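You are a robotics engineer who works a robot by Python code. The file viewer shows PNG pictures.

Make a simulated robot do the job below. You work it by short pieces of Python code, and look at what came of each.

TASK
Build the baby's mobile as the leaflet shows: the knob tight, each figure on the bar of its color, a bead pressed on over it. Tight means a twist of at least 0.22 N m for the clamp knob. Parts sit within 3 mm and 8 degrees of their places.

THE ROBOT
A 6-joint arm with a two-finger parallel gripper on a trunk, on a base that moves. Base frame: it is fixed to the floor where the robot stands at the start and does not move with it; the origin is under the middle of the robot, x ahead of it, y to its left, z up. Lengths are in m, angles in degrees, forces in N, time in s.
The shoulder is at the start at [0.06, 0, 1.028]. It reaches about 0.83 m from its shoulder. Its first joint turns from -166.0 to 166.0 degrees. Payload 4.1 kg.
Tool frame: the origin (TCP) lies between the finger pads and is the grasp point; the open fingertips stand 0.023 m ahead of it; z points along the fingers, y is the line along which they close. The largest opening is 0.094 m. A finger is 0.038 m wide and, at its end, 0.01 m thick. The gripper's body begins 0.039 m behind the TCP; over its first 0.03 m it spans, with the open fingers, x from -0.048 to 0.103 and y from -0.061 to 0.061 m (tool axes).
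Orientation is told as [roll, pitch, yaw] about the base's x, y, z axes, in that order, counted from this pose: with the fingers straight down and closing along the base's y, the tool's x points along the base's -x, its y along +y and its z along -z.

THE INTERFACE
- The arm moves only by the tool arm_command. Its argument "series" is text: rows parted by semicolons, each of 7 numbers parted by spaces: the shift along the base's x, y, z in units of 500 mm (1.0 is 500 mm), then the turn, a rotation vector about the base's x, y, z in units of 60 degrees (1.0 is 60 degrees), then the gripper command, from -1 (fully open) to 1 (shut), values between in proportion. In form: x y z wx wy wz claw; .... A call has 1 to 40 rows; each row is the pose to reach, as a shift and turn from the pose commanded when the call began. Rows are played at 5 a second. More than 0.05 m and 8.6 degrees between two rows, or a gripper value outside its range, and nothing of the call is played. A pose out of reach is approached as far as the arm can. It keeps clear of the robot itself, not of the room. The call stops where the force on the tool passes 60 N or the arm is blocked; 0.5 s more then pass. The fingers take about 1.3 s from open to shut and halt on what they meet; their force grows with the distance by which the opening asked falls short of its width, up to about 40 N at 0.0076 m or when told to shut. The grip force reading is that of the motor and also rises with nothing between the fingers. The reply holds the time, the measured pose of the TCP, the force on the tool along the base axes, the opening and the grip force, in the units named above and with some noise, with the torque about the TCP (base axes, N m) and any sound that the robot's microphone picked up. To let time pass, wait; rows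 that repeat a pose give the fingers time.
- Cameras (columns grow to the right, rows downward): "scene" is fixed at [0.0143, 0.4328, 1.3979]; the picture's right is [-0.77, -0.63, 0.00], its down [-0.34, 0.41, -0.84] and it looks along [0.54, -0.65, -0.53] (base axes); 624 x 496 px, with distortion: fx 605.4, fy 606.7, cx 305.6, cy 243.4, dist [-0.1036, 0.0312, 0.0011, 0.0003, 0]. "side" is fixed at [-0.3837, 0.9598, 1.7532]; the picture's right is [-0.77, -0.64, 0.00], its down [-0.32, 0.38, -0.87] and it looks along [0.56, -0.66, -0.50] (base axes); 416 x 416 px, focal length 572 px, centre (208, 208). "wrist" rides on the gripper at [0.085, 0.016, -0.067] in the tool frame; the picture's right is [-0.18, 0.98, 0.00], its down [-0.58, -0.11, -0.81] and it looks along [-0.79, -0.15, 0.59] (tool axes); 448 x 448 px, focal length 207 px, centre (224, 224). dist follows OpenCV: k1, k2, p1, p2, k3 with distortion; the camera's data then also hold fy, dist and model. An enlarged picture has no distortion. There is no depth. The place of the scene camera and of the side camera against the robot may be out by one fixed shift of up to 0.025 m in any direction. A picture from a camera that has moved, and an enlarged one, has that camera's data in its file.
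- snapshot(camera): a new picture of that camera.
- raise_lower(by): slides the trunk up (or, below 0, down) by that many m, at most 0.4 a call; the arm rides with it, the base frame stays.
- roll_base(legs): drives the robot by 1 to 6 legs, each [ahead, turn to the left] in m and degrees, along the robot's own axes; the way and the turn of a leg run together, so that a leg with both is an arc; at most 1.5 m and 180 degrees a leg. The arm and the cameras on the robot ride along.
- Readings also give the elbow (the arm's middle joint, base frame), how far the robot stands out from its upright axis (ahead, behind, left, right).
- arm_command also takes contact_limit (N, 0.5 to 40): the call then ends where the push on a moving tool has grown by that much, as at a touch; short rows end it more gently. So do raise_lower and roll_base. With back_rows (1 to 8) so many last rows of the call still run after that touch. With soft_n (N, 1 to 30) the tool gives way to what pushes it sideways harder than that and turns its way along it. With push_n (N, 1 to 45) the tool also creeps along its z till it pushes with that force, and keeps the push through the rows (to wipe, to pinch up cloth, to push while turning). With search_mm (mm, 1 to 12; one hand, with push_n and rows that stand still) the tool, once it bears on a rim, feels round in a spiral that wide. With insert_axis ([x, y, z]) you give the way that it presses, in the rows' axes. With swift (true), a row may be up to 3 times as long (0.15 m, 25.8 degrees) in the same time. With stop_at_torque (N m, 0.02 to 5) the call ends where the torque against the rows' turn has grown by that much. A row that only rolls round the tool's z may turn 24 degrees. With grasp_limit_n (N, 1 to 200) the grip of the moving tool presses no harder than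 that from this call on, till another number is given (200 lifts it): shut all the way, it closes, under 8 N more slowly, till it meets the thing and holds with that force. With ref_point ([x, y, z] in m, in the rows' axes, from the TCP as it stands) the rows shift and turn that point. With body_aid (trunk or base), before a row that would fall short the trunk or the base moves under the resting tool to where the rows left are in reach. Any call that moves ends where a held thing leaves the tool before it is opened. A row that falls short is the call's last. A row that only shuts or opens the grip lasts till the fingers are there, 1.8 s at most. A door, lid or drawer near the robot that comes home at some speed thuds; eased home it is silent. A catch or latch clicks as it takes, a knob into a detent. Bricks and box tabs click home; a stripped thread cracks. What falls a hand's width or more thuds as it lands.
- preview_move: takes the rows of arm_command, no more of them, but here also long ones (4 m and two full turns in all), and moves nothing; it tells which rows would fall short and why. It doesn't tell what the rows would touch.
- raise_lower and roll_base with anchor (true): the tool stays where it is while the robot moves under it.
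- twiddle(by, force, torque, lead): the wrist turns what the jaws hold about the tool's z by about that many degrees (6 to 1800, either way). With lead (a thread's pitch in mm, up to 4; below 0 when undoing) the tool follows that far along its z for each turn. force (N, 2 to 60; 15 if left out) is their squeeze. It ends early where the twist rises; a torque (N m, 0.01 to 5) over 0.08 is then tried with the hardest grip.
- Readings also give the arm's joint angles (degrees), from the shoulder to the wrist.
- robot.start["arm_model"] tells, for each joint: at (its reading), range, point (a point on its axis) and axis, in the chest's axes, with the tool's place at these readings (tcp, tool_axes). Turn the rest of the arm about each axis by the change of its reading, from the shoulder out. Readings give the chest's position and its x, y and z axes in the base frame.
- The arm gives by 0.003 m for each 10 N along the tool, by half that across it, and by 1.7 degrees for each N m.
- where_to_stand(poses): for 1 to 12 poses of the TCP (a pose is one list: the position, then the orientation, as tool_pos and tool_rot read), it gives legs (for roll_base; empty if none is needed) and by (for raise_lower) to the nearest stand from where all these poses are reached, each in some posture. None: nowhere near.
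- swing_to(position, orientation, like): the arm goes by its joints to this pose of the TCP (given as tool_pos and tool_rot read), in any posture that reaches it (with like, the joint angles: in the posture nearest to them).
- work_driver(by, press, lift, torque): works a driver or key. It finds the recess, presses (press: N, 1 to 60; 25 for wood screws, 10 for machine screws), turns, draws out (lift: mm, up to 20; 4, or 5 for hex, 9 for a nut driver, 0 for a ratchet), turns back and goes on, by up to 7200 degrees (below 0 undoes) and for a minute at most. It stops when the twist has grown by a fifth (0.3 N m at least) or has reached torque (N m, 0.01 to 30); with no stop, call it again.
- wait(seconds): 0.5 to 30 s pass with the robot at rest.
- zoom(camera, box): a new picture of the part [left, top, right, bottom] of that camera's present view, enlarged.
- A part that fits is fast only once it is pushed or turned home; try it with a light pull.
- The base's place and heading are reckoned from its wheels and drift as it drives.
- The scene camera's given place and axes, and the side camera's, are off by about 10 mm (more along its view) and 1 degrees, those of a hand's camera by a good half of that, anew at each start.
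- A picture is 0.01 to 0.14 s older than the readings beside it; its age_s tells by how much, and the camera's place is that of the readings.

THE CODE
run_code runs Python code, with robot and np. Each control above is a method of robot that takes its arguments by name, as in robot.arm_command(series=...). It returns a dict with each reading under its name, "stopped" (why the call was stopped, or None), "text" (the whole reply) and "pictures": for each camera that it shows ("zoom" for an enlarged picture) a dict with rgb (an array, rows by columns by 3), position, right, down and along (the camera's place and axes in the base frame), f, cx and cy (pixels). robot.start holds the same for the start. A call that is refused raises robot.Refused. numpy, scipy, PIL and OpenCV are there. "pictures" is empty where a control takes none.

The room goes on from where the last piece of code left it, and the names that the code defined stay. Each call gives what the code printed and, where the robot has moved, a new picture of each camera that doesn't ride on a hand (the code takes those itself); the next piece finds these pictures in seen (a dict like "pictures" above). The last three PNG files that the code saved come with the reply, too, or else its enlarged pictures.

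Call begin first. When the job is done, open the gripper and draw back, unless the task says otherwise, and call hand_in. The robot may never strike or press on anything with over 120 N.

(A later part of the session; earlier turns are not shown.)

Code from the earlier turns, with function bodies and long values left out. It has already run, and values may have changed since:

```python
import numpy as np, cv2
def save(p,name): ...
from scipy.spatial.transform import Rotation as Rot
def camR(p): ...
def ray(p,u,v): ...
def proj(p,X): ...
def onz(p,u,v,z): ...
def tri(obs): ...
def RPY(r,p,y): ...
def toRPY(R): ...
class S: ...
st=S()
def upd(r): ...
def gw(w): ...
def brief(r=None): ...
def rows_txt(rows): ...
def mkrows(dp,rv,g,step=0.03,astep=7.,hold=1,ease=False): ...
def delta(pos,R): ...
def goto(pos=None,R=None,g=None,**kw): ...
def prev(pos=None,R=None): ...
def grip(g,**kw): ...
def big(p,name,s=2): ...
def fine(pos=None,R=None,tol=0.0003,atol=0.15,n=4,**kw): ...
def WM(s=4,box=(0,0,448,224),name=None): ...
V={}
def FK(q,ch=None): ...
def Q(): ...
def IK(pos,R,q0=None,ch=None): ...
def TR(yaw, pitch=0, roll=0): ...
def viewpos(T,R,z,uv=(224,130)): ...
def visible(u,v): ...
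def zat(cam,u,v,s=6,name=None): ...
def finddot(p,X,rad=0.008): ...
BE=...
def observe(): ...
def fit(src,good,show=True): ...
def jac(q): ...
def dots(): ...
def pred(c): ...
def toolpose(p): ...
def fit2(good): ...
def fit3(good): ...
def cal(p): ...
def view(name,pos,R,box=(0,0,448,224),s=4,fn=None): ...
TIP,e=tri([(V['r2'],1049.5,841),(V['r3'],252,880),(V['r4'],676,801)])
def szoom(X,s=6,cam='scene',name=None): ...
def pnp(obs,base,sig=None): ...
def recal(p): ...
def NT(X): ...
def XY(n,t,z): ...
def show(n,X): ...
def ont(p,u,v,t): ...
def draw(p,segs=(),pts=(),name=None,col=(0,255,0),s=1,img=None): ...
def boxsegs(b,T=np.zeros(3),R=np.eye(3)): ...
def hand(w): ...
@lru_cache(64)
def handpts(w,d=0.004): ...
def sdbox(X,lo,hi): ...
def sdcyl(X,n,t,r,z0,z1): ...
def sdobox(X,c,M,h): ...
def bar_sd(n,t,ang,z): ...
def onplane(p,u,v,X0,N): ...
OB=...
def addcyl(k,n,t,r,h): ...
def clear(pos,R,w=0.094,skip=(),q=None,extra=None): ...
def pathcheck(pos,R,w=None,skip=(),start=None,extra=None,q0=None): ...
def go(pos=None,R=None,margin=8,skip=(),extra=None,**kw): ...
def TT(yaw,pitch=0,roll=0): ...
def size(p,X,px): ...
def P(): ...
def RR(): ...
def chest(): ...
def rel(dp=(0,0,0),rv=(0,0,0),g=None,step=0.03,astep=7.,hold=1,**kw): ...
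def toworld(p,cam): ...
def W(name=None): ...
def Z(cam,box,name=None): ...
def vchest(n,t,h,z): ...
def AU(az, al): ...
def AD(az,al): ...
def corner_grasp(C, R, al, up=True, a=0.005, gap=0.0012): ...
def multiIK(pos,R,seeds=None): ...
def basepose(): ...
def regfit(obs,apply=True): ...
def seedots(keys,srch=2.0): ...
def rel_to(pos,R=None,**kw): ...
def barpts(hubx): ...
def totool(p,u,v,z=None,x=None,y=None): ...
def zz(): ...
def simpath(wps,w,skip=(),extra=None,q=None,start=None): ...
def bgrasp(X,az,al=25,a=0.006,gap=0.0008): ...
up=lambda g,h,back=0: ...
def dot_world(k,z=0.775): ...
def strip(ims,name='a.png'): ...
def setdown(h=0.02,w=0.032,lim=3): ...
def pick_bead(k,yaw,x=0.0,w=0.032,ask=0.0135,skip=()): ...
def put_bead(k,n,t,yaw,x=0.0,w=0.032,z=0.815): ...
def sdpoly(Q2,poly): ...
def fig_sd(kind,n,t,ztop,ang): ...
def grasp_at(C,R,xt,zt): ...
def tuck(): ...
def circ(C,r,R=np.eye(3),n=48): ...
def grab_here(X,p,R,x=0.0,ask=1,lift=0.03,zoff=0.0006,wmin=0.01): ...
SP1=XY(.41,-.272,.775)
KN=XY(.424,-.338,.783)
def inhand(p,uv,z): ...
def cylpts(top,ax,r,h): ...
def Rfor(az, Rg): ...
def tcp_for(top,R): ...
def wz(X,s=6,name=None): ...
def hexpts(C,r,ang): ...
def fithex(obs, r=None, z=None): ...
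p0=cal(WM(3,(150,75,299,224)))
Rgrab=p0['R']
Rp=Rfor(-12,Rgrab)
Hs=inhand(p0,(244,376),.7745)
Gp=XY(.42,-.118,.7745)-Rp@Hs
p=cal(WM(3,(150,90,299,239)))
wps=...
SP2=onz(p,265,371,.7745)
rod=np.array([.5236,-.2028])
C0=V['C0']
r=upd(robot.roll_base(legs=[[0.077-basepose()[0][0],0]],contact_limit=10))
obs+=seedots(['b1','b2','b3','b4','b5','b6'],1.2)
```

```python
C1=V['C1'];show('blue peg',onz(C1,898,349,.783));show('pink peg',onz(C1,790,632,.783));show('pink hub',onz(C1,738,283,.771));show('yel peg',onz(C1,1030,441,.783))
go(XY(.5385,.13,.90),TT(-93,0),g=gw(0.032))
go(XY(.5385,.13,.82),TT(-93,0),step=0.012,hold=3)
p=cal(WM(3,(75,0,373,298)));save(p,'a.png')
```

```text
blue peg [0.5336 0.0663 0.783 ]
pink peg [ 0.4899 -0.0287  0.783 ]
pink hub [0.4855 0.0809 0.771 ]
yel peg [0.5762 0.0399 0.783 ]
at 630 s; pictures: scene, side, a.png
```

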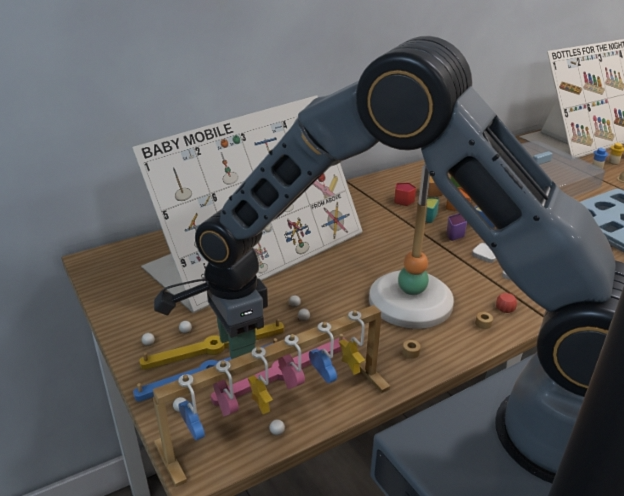

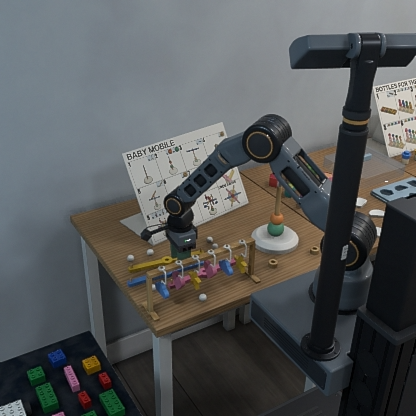

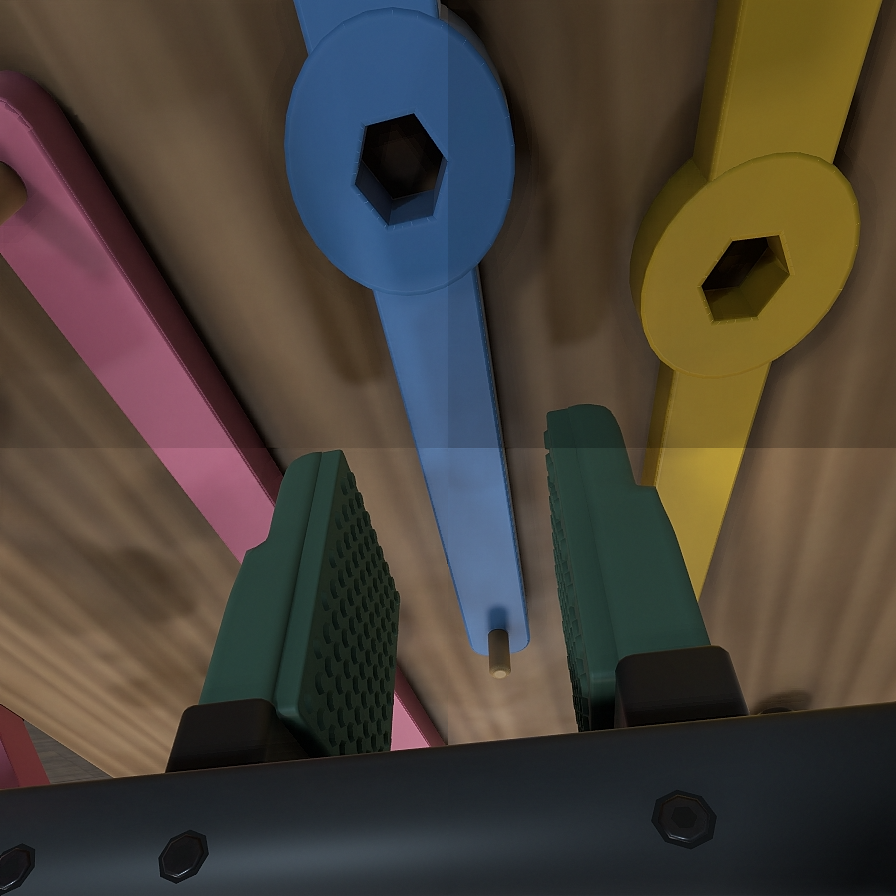

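```python
def barpose(p,hub,pegbase,z=.7715):
    H=onz(p,*hub,z);B=onz(p,*pegbase,z);d=NT(H-B);return H,np.degrees(np.arctan2(d[1],d[0])),np.linalg.norm(d)
for z in(.770,.772): 
    H,a,L=barpose(p,(401,170),(498,634),z);B=onz(p,498,634,z);o,d=ray(p,500,674);s=((B-o)[:2]@d[:2])/(d[:2]@d[:2]);print(NT(H),a,L,'peg h',(o+d*s)[2]-z)
def grab_bar(p,H,a,off=0.041):
    R=TT(a-180,0);_,rv=delta(None,R);G=np.r_[H[:2],0]-R[:,0]*off;dp=G-p['T']
    rel([dp[0],dp[1],0.797-p['T'][2]],rv,step=0.006,astep=2,hold=1)
    r=rel([0,0,-0.019],step=0.002,contact_limit=3);assert r['stopped'] and abs(P()[2]-.783)<.0025,P()
    rel([0,0,0.0006],hold=1);r=grip(1);print('grip',r['width'],r['grip_force'])
    a=cal(Z('wrist',[150,50,262,162]));rel([0,0,0.006],step=0.003,hold=1);rel([0,0,0.035],step=0.008,hold=2)
    b=cal(Z('wrist',[150,50,262,162]));strip([a,b]);return a
H,a,L=barpose(p,(401,170),(498,634))
pg=grab_bar(p,H,a);del OB['blue'];st.held=barpts(0.041)-[0,0,.002];brief()
```

```text
[0.5395 0.176  0.77  ] 86.72459454072332 0.11060770915876718 peg h 0.014422905767735417
[0.5398 0.1764 0.772 ] 86.72459454072326 0.10870617603678899 peg h 0.014174951685320125
grip 0.0165 40.6
t=637.6 pos=[0.5659, -0.0652, 0.8245] rot=[0.3, -0.1, -114.0] F=[-0.17, 0.06, -0.37] T=[-0.02, 0.03, 0.0] w=0.0166 gf=40.0 J=[-32.0, 39.3, 0.0, 100.4, -0.3, 40.0, 125.2] | joints allow a turn about the tool's z of: [40.0, -290.0] | stops so far: 1
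at 638 s; pictures: scene, side, a.png
```

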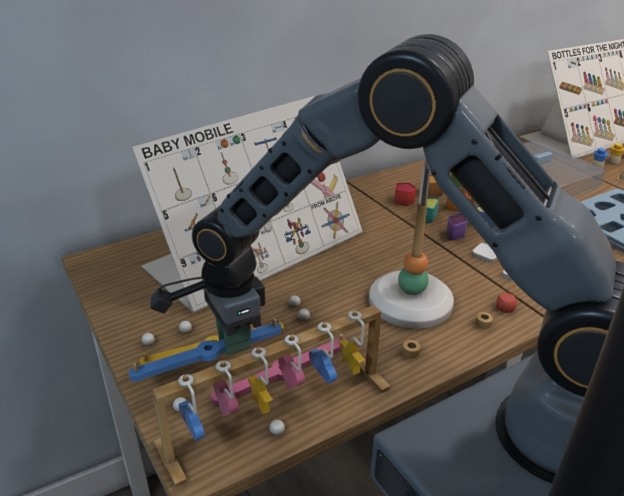

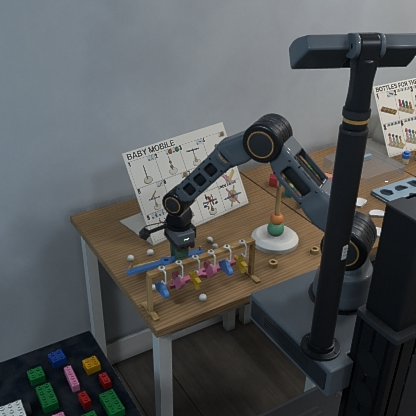

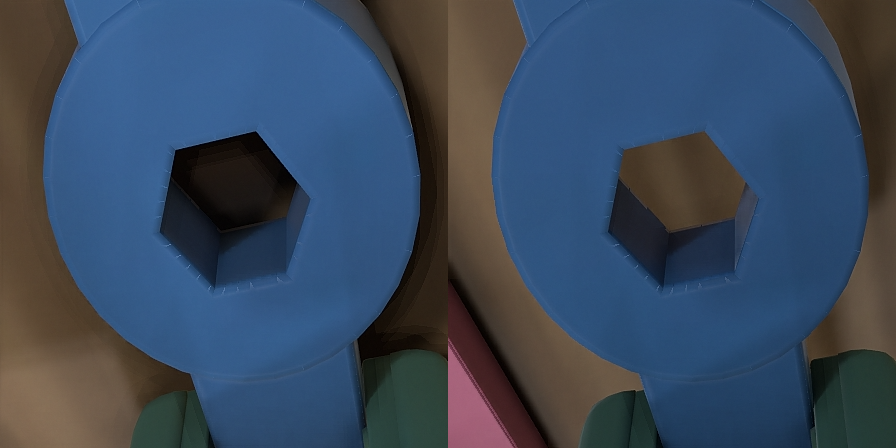

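```python
def hole_inhand(p,top,bot,zt=0.012):
    A=np.array([totool(p,*uv,z=zt) for uv in top]);c=A.mean(0);d=A-c
    r=np.linalg.norm(d[:,:2],axis=1);ang=np.degrees(np.angle(np.mean(np.exp(6j*np.arctan2(d[:,1],d[:,0])))*-1))/6
    print('centre',c*1000,'r',r.round(5)*1000,'flat normal (tool) deg',round(ang,2))
    for zb in(zt+.010,zt+.011,zt+.012):
        B=np.array([totool(p,*uv,z=zb) for uv in bot]);print(zb,[((b-A[np.argmin(np.linalg.norm(A[:,:2]-b[:2],axis=1))])[:2]*1000).round(1).tolist() for b in B])
    return c,r.mean(),ang
Hb,rh,ah=hole_inhand(pg,[(175,150),(257,131),(311,198),(287,274),(217,288),(161,231)],[(171,180),(219,232),(287,218),(299,186)])
Rgrab=pg['R'];print(Rgrab.T@[0,0,1.])
def Rbar(a): # tool turned so that the hole's flat normal points along table azimuth a
    v=NT(Rgrab@[np.cos(np.radians(ah)),np.sin(np.radians(ah)),0]);a0=np.degrees(np.arctan2(v[1],v[0]))
    return Rot.from_euler('z',a-a0,degrees=True).as_matrix()@Rgrab
HEXA=84.0
Rb=Rbar(HEXA);side=Rb[:,1]
G=TIP+[0,0,.011+.012]-Rb@Hb
wps=[(XY(.55,.10,.95),Rgrab),(XY(.54,-.02,1.10),Rb),(G+side*.035+[0,0,.02],Rb),(G+side*.035,Rb)]
simpath(wps,.017,extra=st.held)
for pos,R in wps: go(pos,R,step=0.012,astep=3,hold=2)
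brief()
p=wz(TIP,4);draw(p,[circ(TIP,.003),hexpts(np.r_[TIP[:2],1.0255],.0066,54)],name='a.png',s=2);
```

```text
centre [40.8965 -0.109  12.    ] r [7.13 7.05 7.04 7.09 7.01 7.02] flat normal (tool) deg -0.42
0.022 [[0.3, 0.1], [0.7, -0.2], [0.7, 0.1], [-2.8, -1.6]]
0.023 [[-0.1, -0.1], [0.3, -0.3], [0.3, -0.0], [3.0, 1.8]]
0.024 [[-0.4, -0.3], [-0.1, -0.5], [-0.2, -0.1], [2.6, 1.7]]
[-0.0001  0.0055 -1.    ]
[0.55 0.1  0.95] [-27.  25.  99.  -0.  56. 120.] 0.0 [(39.5, 'fig2', 'rail'), (41.6, 'fig3', 'rail'), (45.3, 'yellow', 'held')]
[ 0.54 -0.02  1.1 ] [-13.   8.  96.  -0.  76. 109.] 0.0 [(92.2, 'fig1', 'tip-1'), (92.8, 'fig2', 'tip-1'), (97.5, 'fig0', 'held')]
[ 0.5538 -0.2473  1.0973] [18. 13. 90.  0. 77. 78.] 0.0 [(31.7, 'rod', 'tip-1'), (198.5, 'fig0', 'tip-1'), (203.4, 'fig1', 'held')]
[ 0.5538 -0.2473  1.0773] [18. 13. 93.  0. 74. 78.] 0.0 [(15.1, 'rod', 'held'), (214.2, 'fig0', 'held'), (222.4, 'rack', 'held')]
t=649.4 pos=[0.448, -0.4288, 1.077] rot=[0.0, 0.3, -117.4] F=[0.05, -0.33, -0.71] T=[-0.03, 0.03, 0.0] w=0.0166 gf=39.5 J=[17.6, 13.4, 0.0, 92.5, 0.3, 74.1, 78.4] | joints allow a turn about the tool's z of: [90.0, -250.0] | stops so far: 1
at 649 s; pictures: scene, side, a.png
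```

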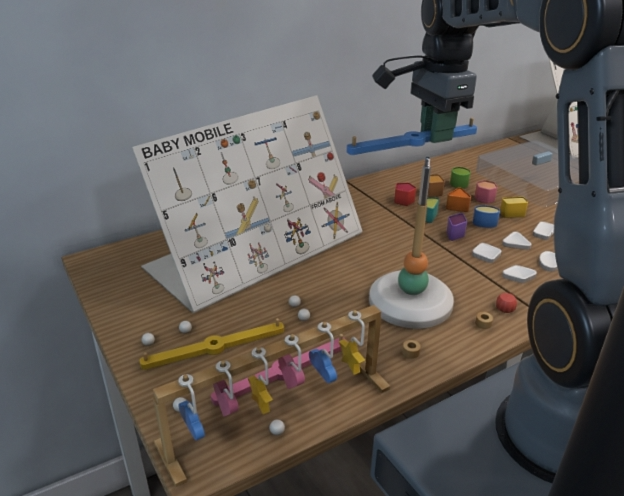

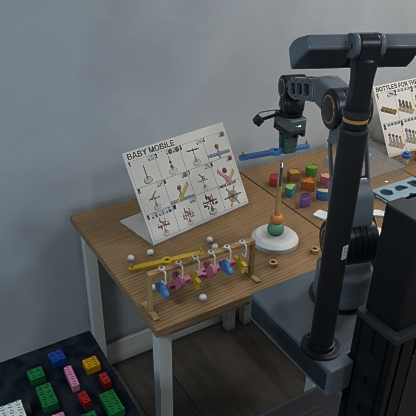

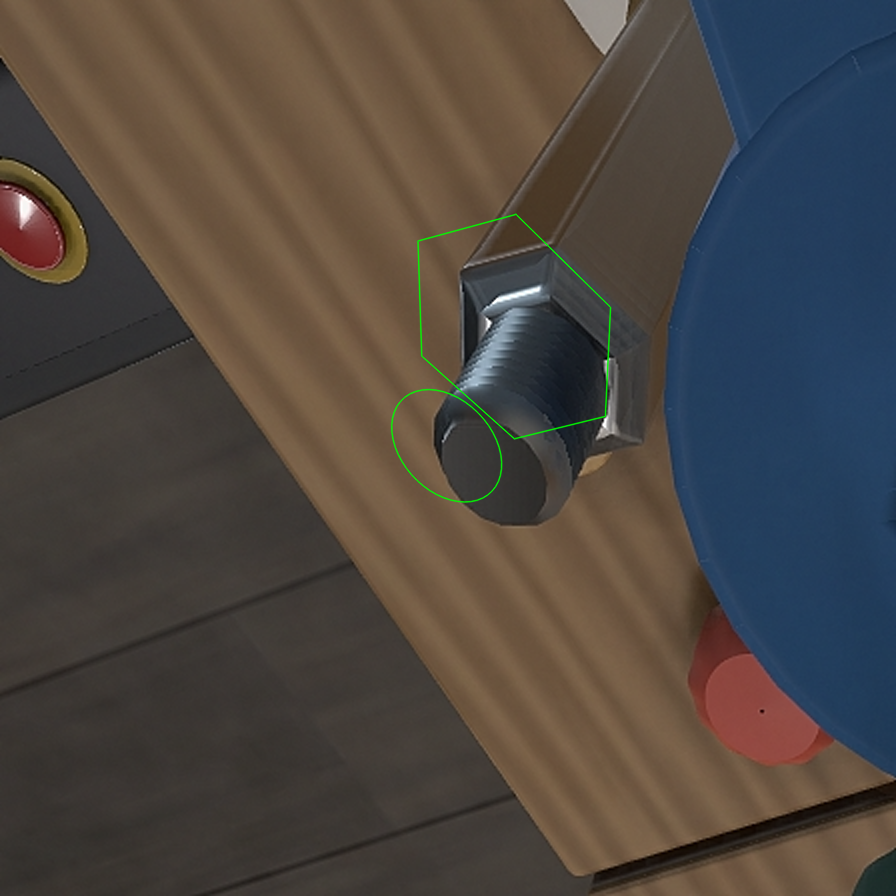

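```python
Xt=onz(p,494/2,471/2,TIP[2]-.0005);print(NT(Xt-TIP)*1000)
x,e=fithex([(p,u/2,v/2) for u,v in[(461,271),(553,244),(645,337),(641,444)]],z=1.025);print(x,e,NT(np.r_[x[:2]-Xt[:2],0])*1000)
dp=Xt+[0,0,.0115+.005]-(p['T']+p['R']@Hb);_,rv=delta(None,Rb);print(dp,rv)
rel(dp,step=0.006,hold=3)
def lookhole(H,rh,ang,name='a.png',s=6):
    w=cal(W());C=w['T']+w['R']@H;w=wz(C,s)
    hx=np.array([C+w['R']@[rh*np.cos(np.radians(ang+30+60*i)),rh*np.sin(np.radians(ang+30+60*i)),0] for i in range(7)]) if ang is not None else circ(C,rh)
    draw(w,[hx,circ(C,.003)],s=2,name=name);return w,C
r=rel([0,0,-0.0165],step=0.002,contact_limit=2.5,hold=3);brief()
w,C=lookhole(Hb,rh,ah);print(C-Xt)
s=szoom(TIP);draw(s,[np.array([TIP+[0,0,.02],TIP-[0,0,.05]]),circ(TIP,.003),hexpts(TIP,rh,54)],name='b.png',s=2);
```

```text
[ 1.5329 -2.069  -0.5   ]
[ 0.4284 -0.3657  1.027  54.0296  0.0066] [-1.5  0.3  1.   0.9  0.9 -0.4 -0.5 -0.8  0.  -0. ] [-0.4346 -0.1583  0.    ]
[-0.0329  0.0129 -0.0076] [-0.4092 -0.1497  0.2722]
t=654.1 pos=[0.4148, -0.4151, 1.0527] rot=[0.0, 0.3, -117.4] F=[0.27, 0.09, -0.33] T=[-0.03, 0.02, 0.01] w=0.0166 gf=39.4 J=[18.9, 8.4, 0.0, 103.2, 0.3, 68.6, 77.1] | joints allow a turn about the tool's z of: [90.0, -250.0] | stops so far: 1
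[0.0002 0.0001 0.0002]
at 654 s; pictures: scene, side, a.png, b.png
```

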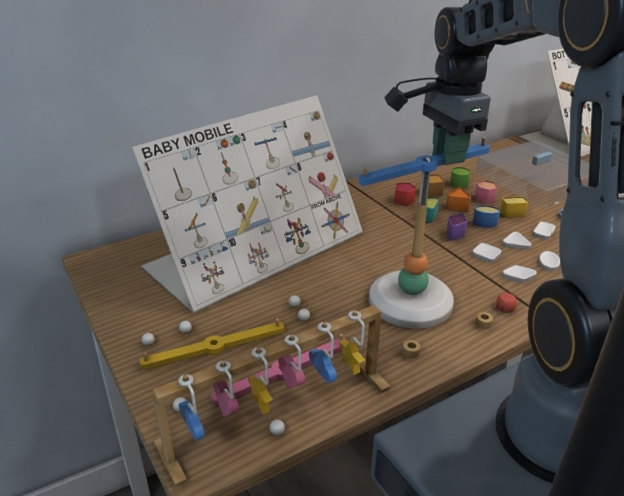

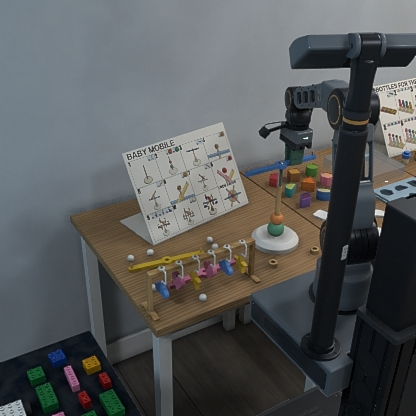

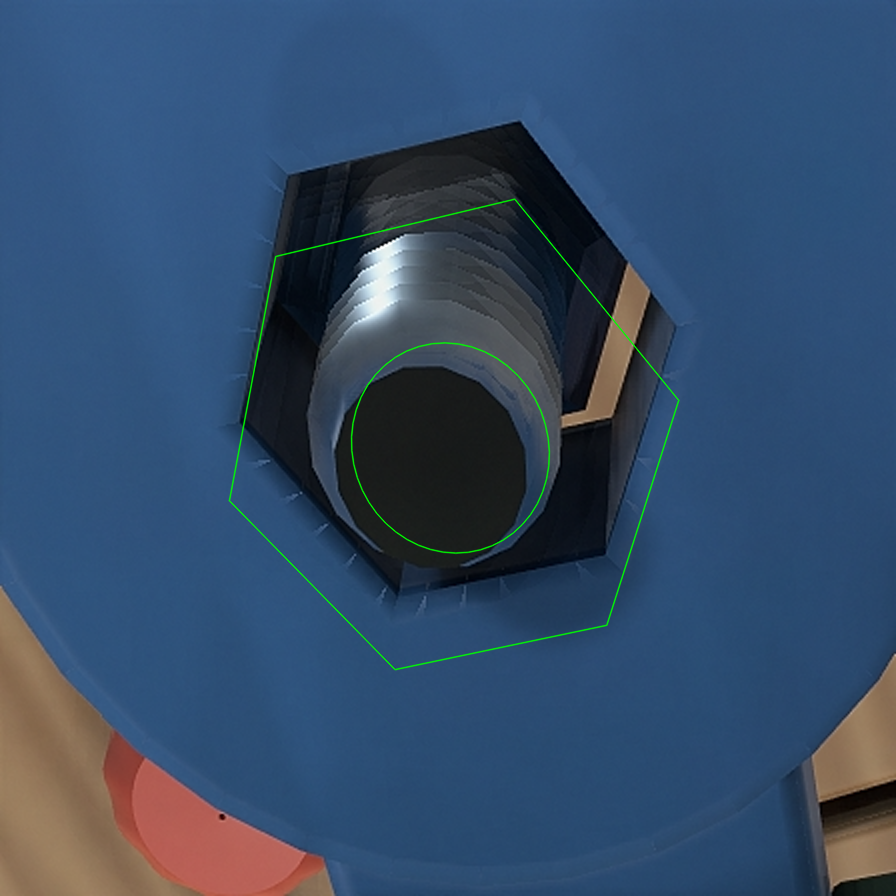

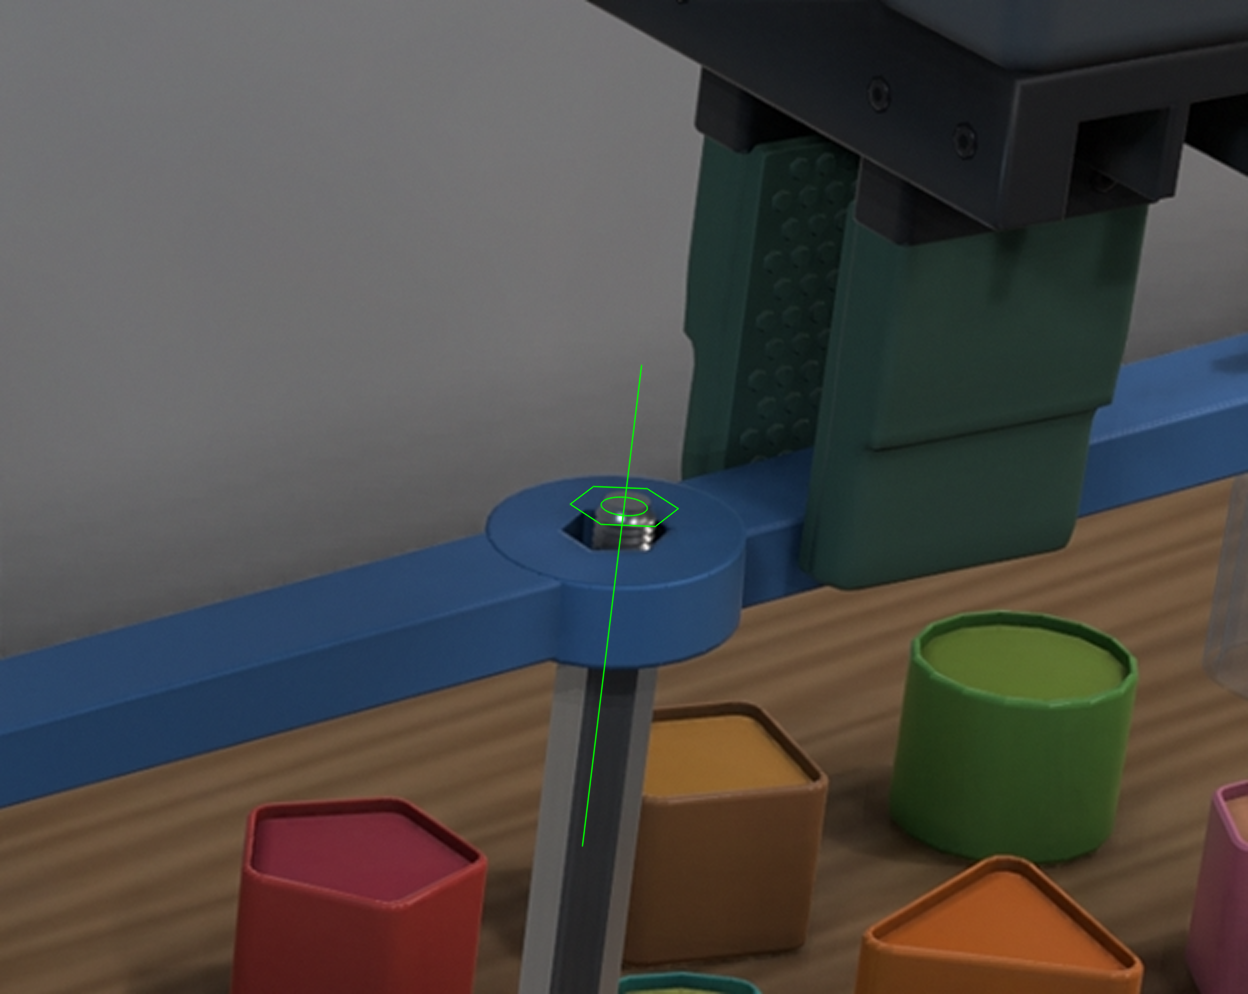

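```python
s0=s;w0_=w
s=szoom(TIP+[0,0,-.005],3.5)
Cb=w['T']+w['R']@Hb;e=w['R'][:,0]
draw(s,[np.array([np.r_[TIP[:2],Cb[2]]+e*.11*k+[0,0,dz] for dz in(0,.0143)]) for k in(1,-1)]+[np.array([np.r_[TIP[:2],Cb[2]]+e*k+w['R'][:,1]*j for k,j in[(.12,.009),(-.12,.009),(-.12,-.009),(.12,-.009),(.12,.009)]])],name='b.png',s=2)
draw(p,[circ(p['T']+p['R']@Hb,.017)],name='c.png')
w,C=lookhole(Hb,rh,ah);print(st.r['time_s']);brief(upd(robot.wait(seconds=0.5)))
```

```text
654.1
t=654.6 pos=[0.4148, -0.4151, 1.0527] rot=[0.0, 0.3, -117.4] F=[0.17, 0.07, -0.09] T=[0.01, 0.03, -0.03] w=0.0166 gf=39.8 J=[18.9, 8.4, 0.0, 103.1, 0.3, 68.6, 77.1] | stops so far: 1
at 655 s; pictures: scene, side, b.png, c.png, a.png
```

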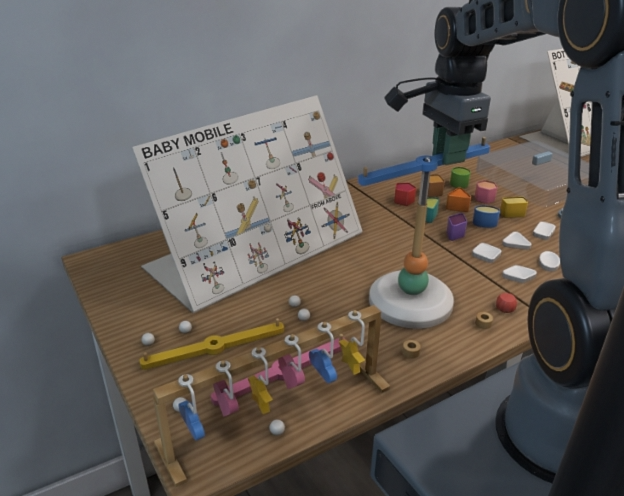

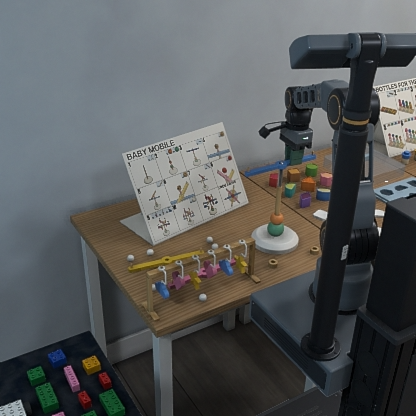

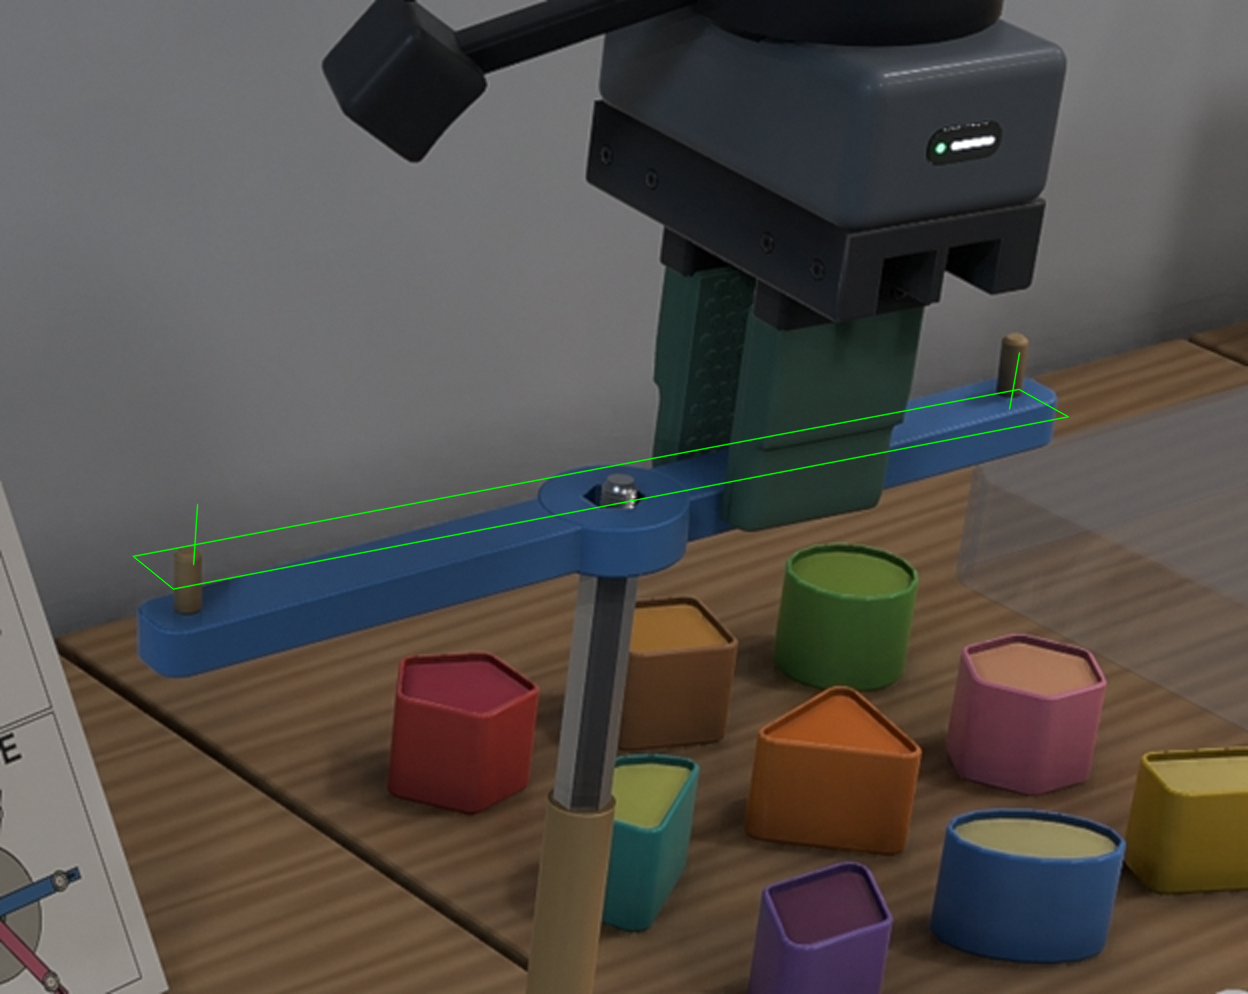

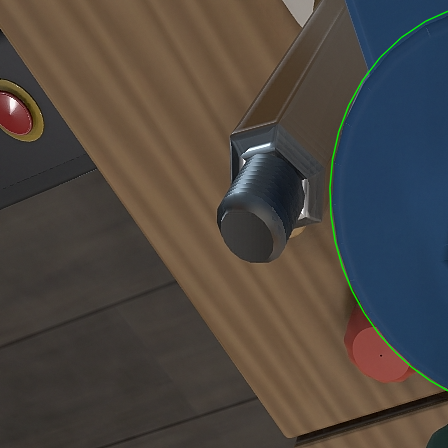

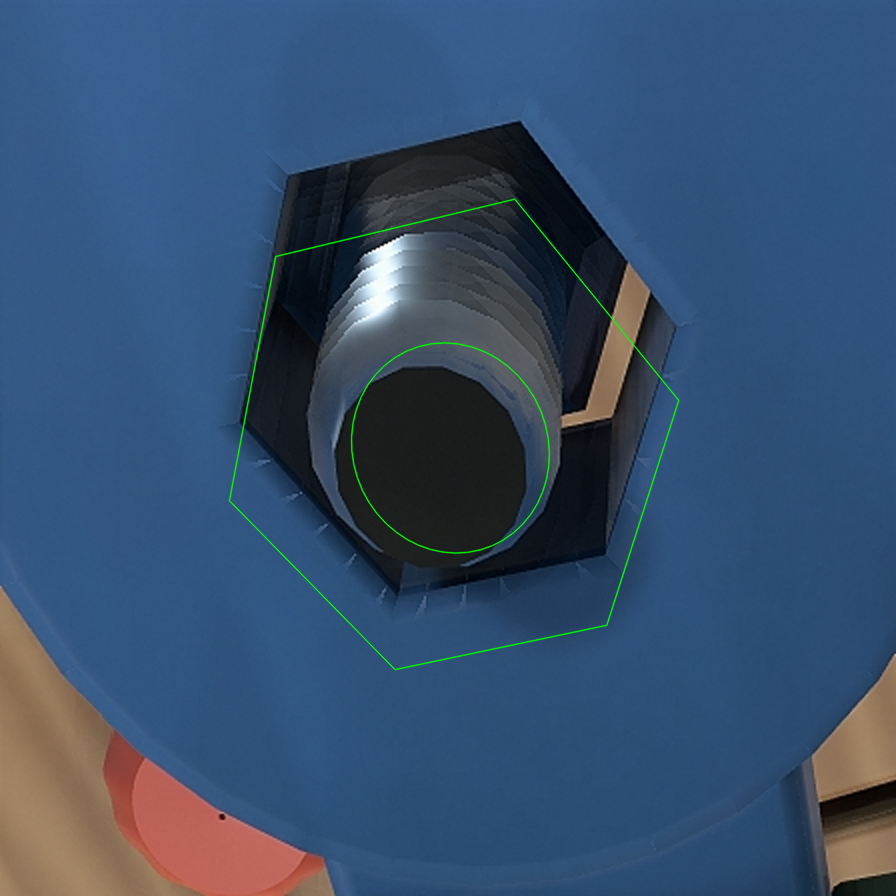

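```python
def quadc(pts):
    pts=np.array(pts,float);A=[];b=[]
    for i in range(3):
        a,c=pts[i],pts[i+3];n=np.array([c[1]-a[1],a[0]-c[0]]);n/=np.linalg.norm(n);A.append(n);b.append(n@a)
    return np.linalg.lstsq(np.array(A),np.array(b),rcond=None)[0]
hc=quadc([(288,176),(521,122),(678,326),(606,553),(401,594),(243,424)])/2
Xh,e1=tri([(w,*hc),(s0,616.5/2,530.5/2)]);Xp,e2=tri([(w,431/2,467/2),(s0,625.5/2,502/2)]);print(NT(Xh-Xp)*1000,e1,e2,Xp-TIP)
def onvert(p,u,v,X0,e): # meet the upright plane through X0 along e
    N=np.cross(e,[0,0,1.]);o,d=ray(p,u,v);return o+d*((X0-o)@N)/(d@N)
A=onvert(s,188.5/2,556/2,TIP,e);B=onvert(s,1015/2,340/2,TIP,e);tilt=np.degrees(np.arctan2((A-B)[2],np.linalg.norm((A-B)[:2])));print(tilt,np.linalg.norm(A-B))
# hole in the wrist view at the triangulated height, and tip likewise
Hw=onz(w,*hc,Xh[2]);Tw=onz(w,431/2,467/2,Xp[2]);print(NT(Hw-Tw)*1000)
Hb2=w['R'].T@(Hw-w['T']);print(Hb2*1000)
```

```text
[ 0.7631  0.4286 -4.354 ] [array([ 0.7, -3.6]), array([ 0.7, -0.2])] [array([ 1.1, -6.3]), array([ 1.2, -0.5])] [ 0.0006 -0.002  -0.0001]
-3.709848135710974 0.2198628349244704
[ 0.8446  0.5639 -4.354 ]
[41.3061  0.0005 16.1327]
at 655 s; pictures: none, as the robot has not moved
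```

```python
def turn_about(X,rv,T,dp=(0,0,0),**kw):
    Rr=Rot.from_rotvec(np.radians(rv)).as_matrix()
    return rel(X+Rr@(T-X)-T+dp,rv,**kw)
Xbot=Hw-[0,0,.0115]-e*0.00075
rel([0,0,0.002],hold=1)
turn_about(Xbot,np.cross(e,[0,0,1.])*3.7,w['T'],dp=XY(-.0007,.0002,0),astep=1,hold=3);brief()
Hb=Hb2
w,C=lookhole(Hb,rh,ah)
s0=szoom(TIP);s=szoom(TIP+[0,0,-.005],3.5)
draw(s0,[np.array([TIP+[0,0,.02],TIP-[0,0,.05]])],name='b.png',s=2)
draw(s,[np.array([np.r_[TIP[:2],C[2]]+e*.11*k+[0,0,dz] for dz in(0,.0143)]) for k in(1,-1)],name='c.png',s=2);
```

```text
t=656.6 pos=[0.4133, -0.4141, 1.0527] rot=[-0.3, 3.7, -117.3] F=[0.21, 0.14, -0.37] T=[-0.06, 0.0, 0.0] w=0.0166 gf=40.0 J=[20.5, 8.8, 0.0, 102.9, 3.8, 69.5, 74.3] | joints allow a turn about the tool's z of: [90.0, -240.0] | stops so far: 1
at 657 s; pictures: scene, side, a.png, b.png, c.png
```

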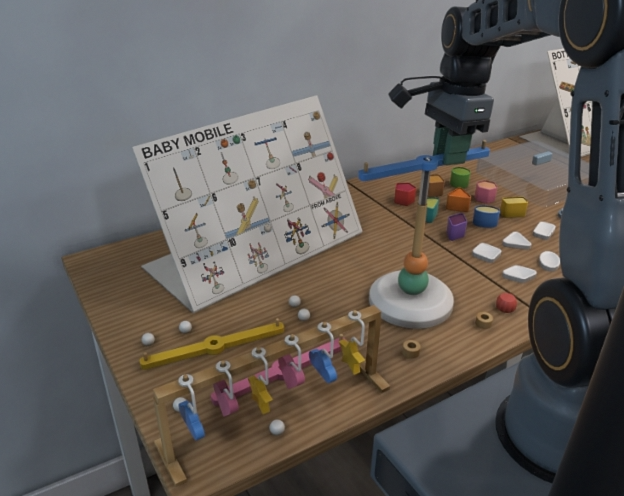

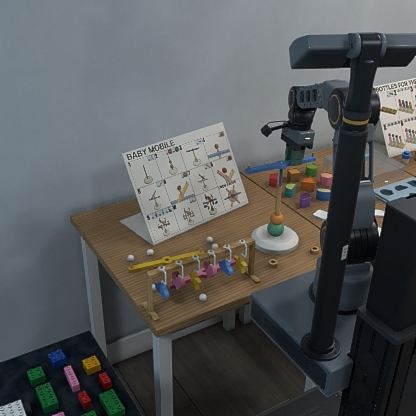

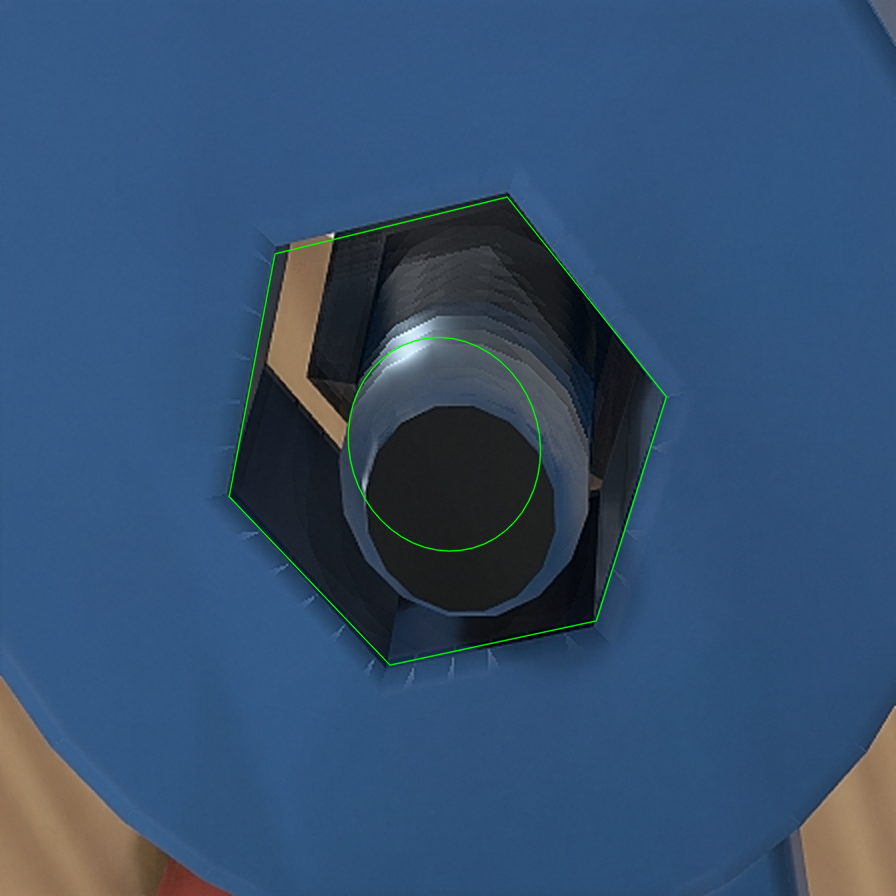

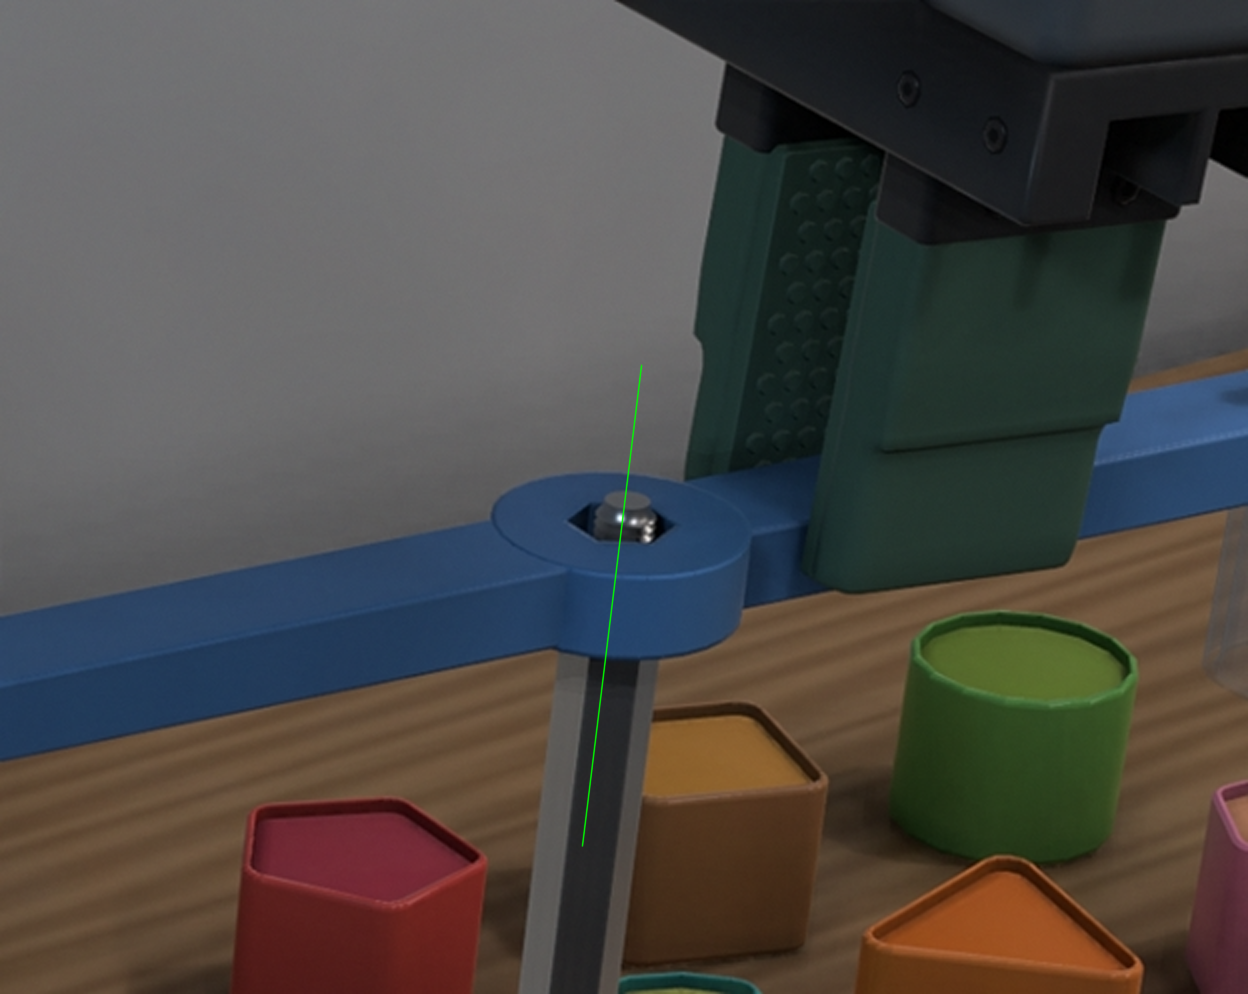

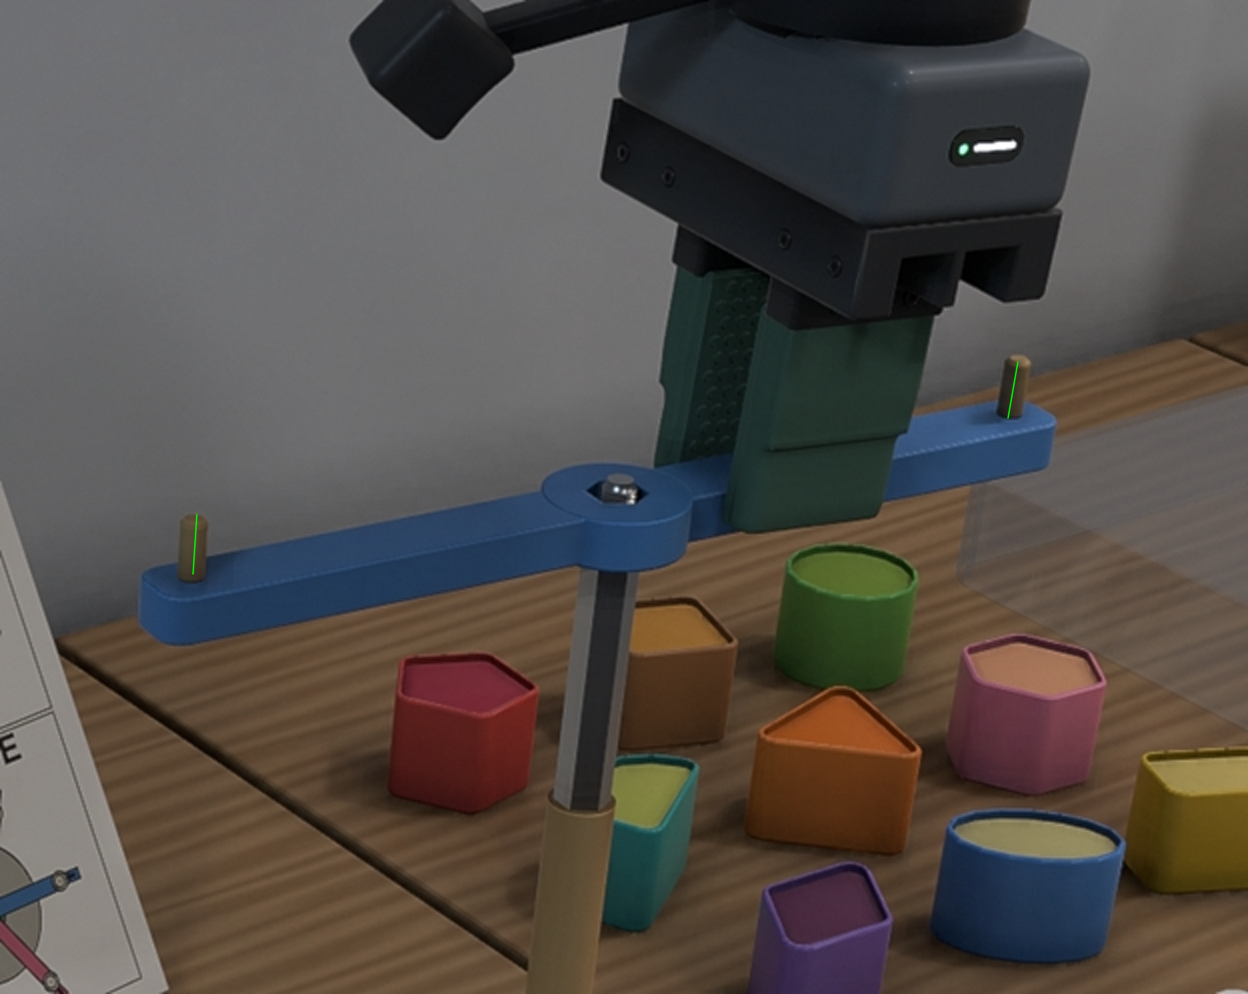

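```python
hc=quadc([(275,246),(508,193),(666,396),(597,626),(389,666),(229,495)])/2
def offset(w,hc,tipw,s0,hs,ts):
    Xh,e1=tri([(w,*hc),(s0,*hs)]);Xp,e2=tri([(w,*tipw),(s0,*ts)])
    d=onz(w,*tipw,Xp[2])-onz(w,*hc,Xh[2]);print('tip minus hole',NT(Xp-Xh)*1000,NT(d)*1000);return d
d=offset(w,hc,(460/2,510/2),s0,(621.5/2,523/2),(626/2,502/2))
rel([d[0]*.8,d[1]*.8,0],hold=3)
r=rel([0,0,-0.014],step=0.0015,contact_limit=3,hold=2);brief()
w,C=lookhole(Hb,rh,ah);print(C[2])
```

```text
tip minus hole [ 0.3904 -0.8769  2.7074] [ 0.3141 -0.9942  2.7074]
t=660.1 pos=[0.4136, -0.4154, 1.039] rot=[-0.3, 3.7, -117.3] F=[0.71, 0.03, -0.23] T=[0.01, 0.01, 0.03] w=0.0166 gf=39.8 J=[20.6, 9.7, 0.0, 104.2, 3.8, 67.2, 74.1] | joints allow a turn about the tool's z of: [90.0, -240.0] | stops so far: 1
1.025017788573216
at 660 s; pictures: scene, side, a.png
```

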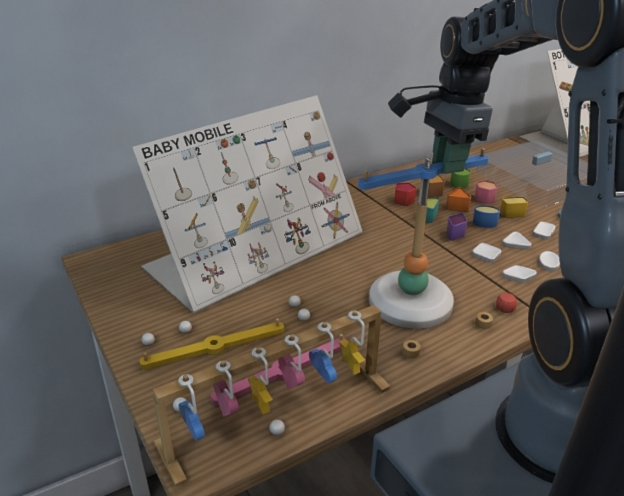

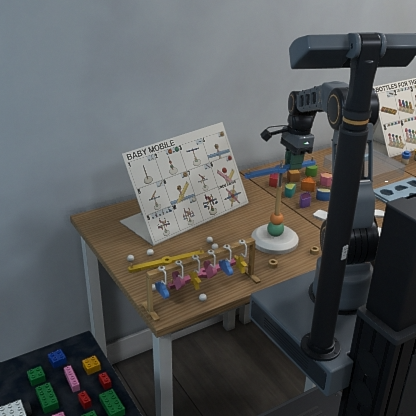

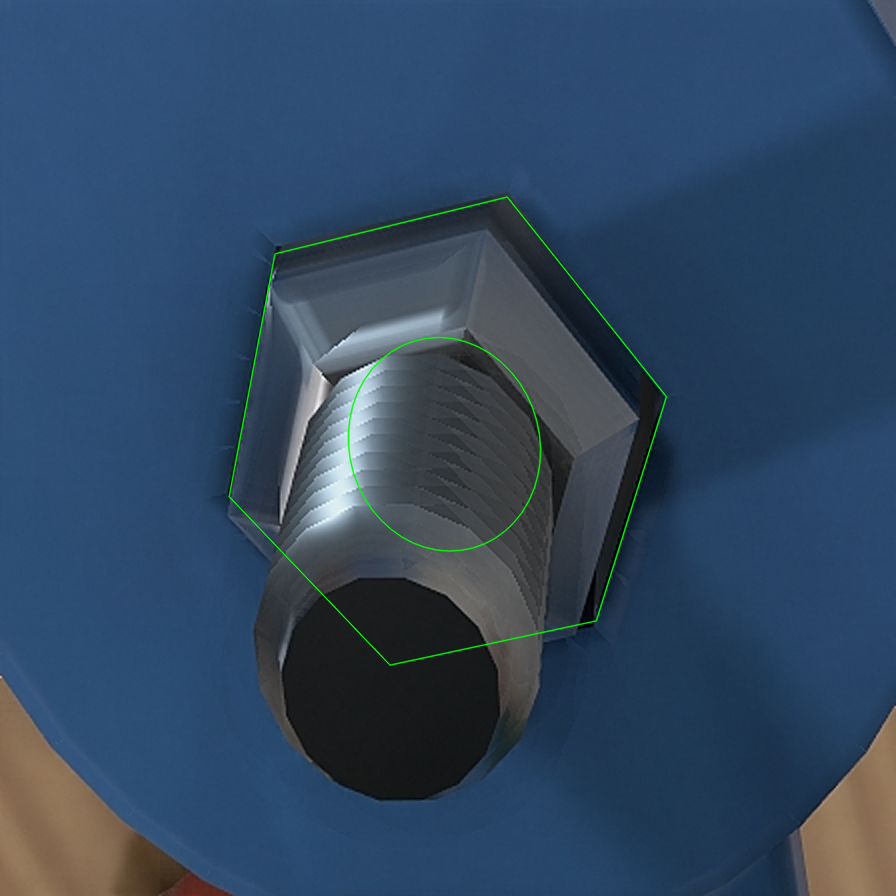

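```python
r=rel([0,0,-0.06],step=0.002,contact_limit=4,hold=1);brief()
w,C=lookhole(Hb,rh,ah,s=3);print(C[2])
s=szoom(TIP+[0,0,-.05],3.5,name='b.png')
```

```text
t=666.4 pos=[0.4137, -0.4166, 0.9852] rot=[-0.3, 3.8, -117.3] F=[0.0, 0.1, -0.1] T=[0.05, 0.01, -0.01] w=0.0166 gf=40.1 J=[20.6, 13.3, 0.0, 109.1, 4.2, 58.8, 73.3] STOPPED: stopped in row 29: the force on the tool changed by as much as was asked; the commanded pose now lies on the row's line, as far along as the tool got | joints allow a turn about the tool's z of: [100.0, -240.0] | stops so far: 1 | stopped in row 29: the force on the tool changed by as much as was asked; the commanded pose now lies on the row's line, as far along as the tool got
0.9720288489152553
at 666 s; pictures: scene, side, a.png, b.png
```

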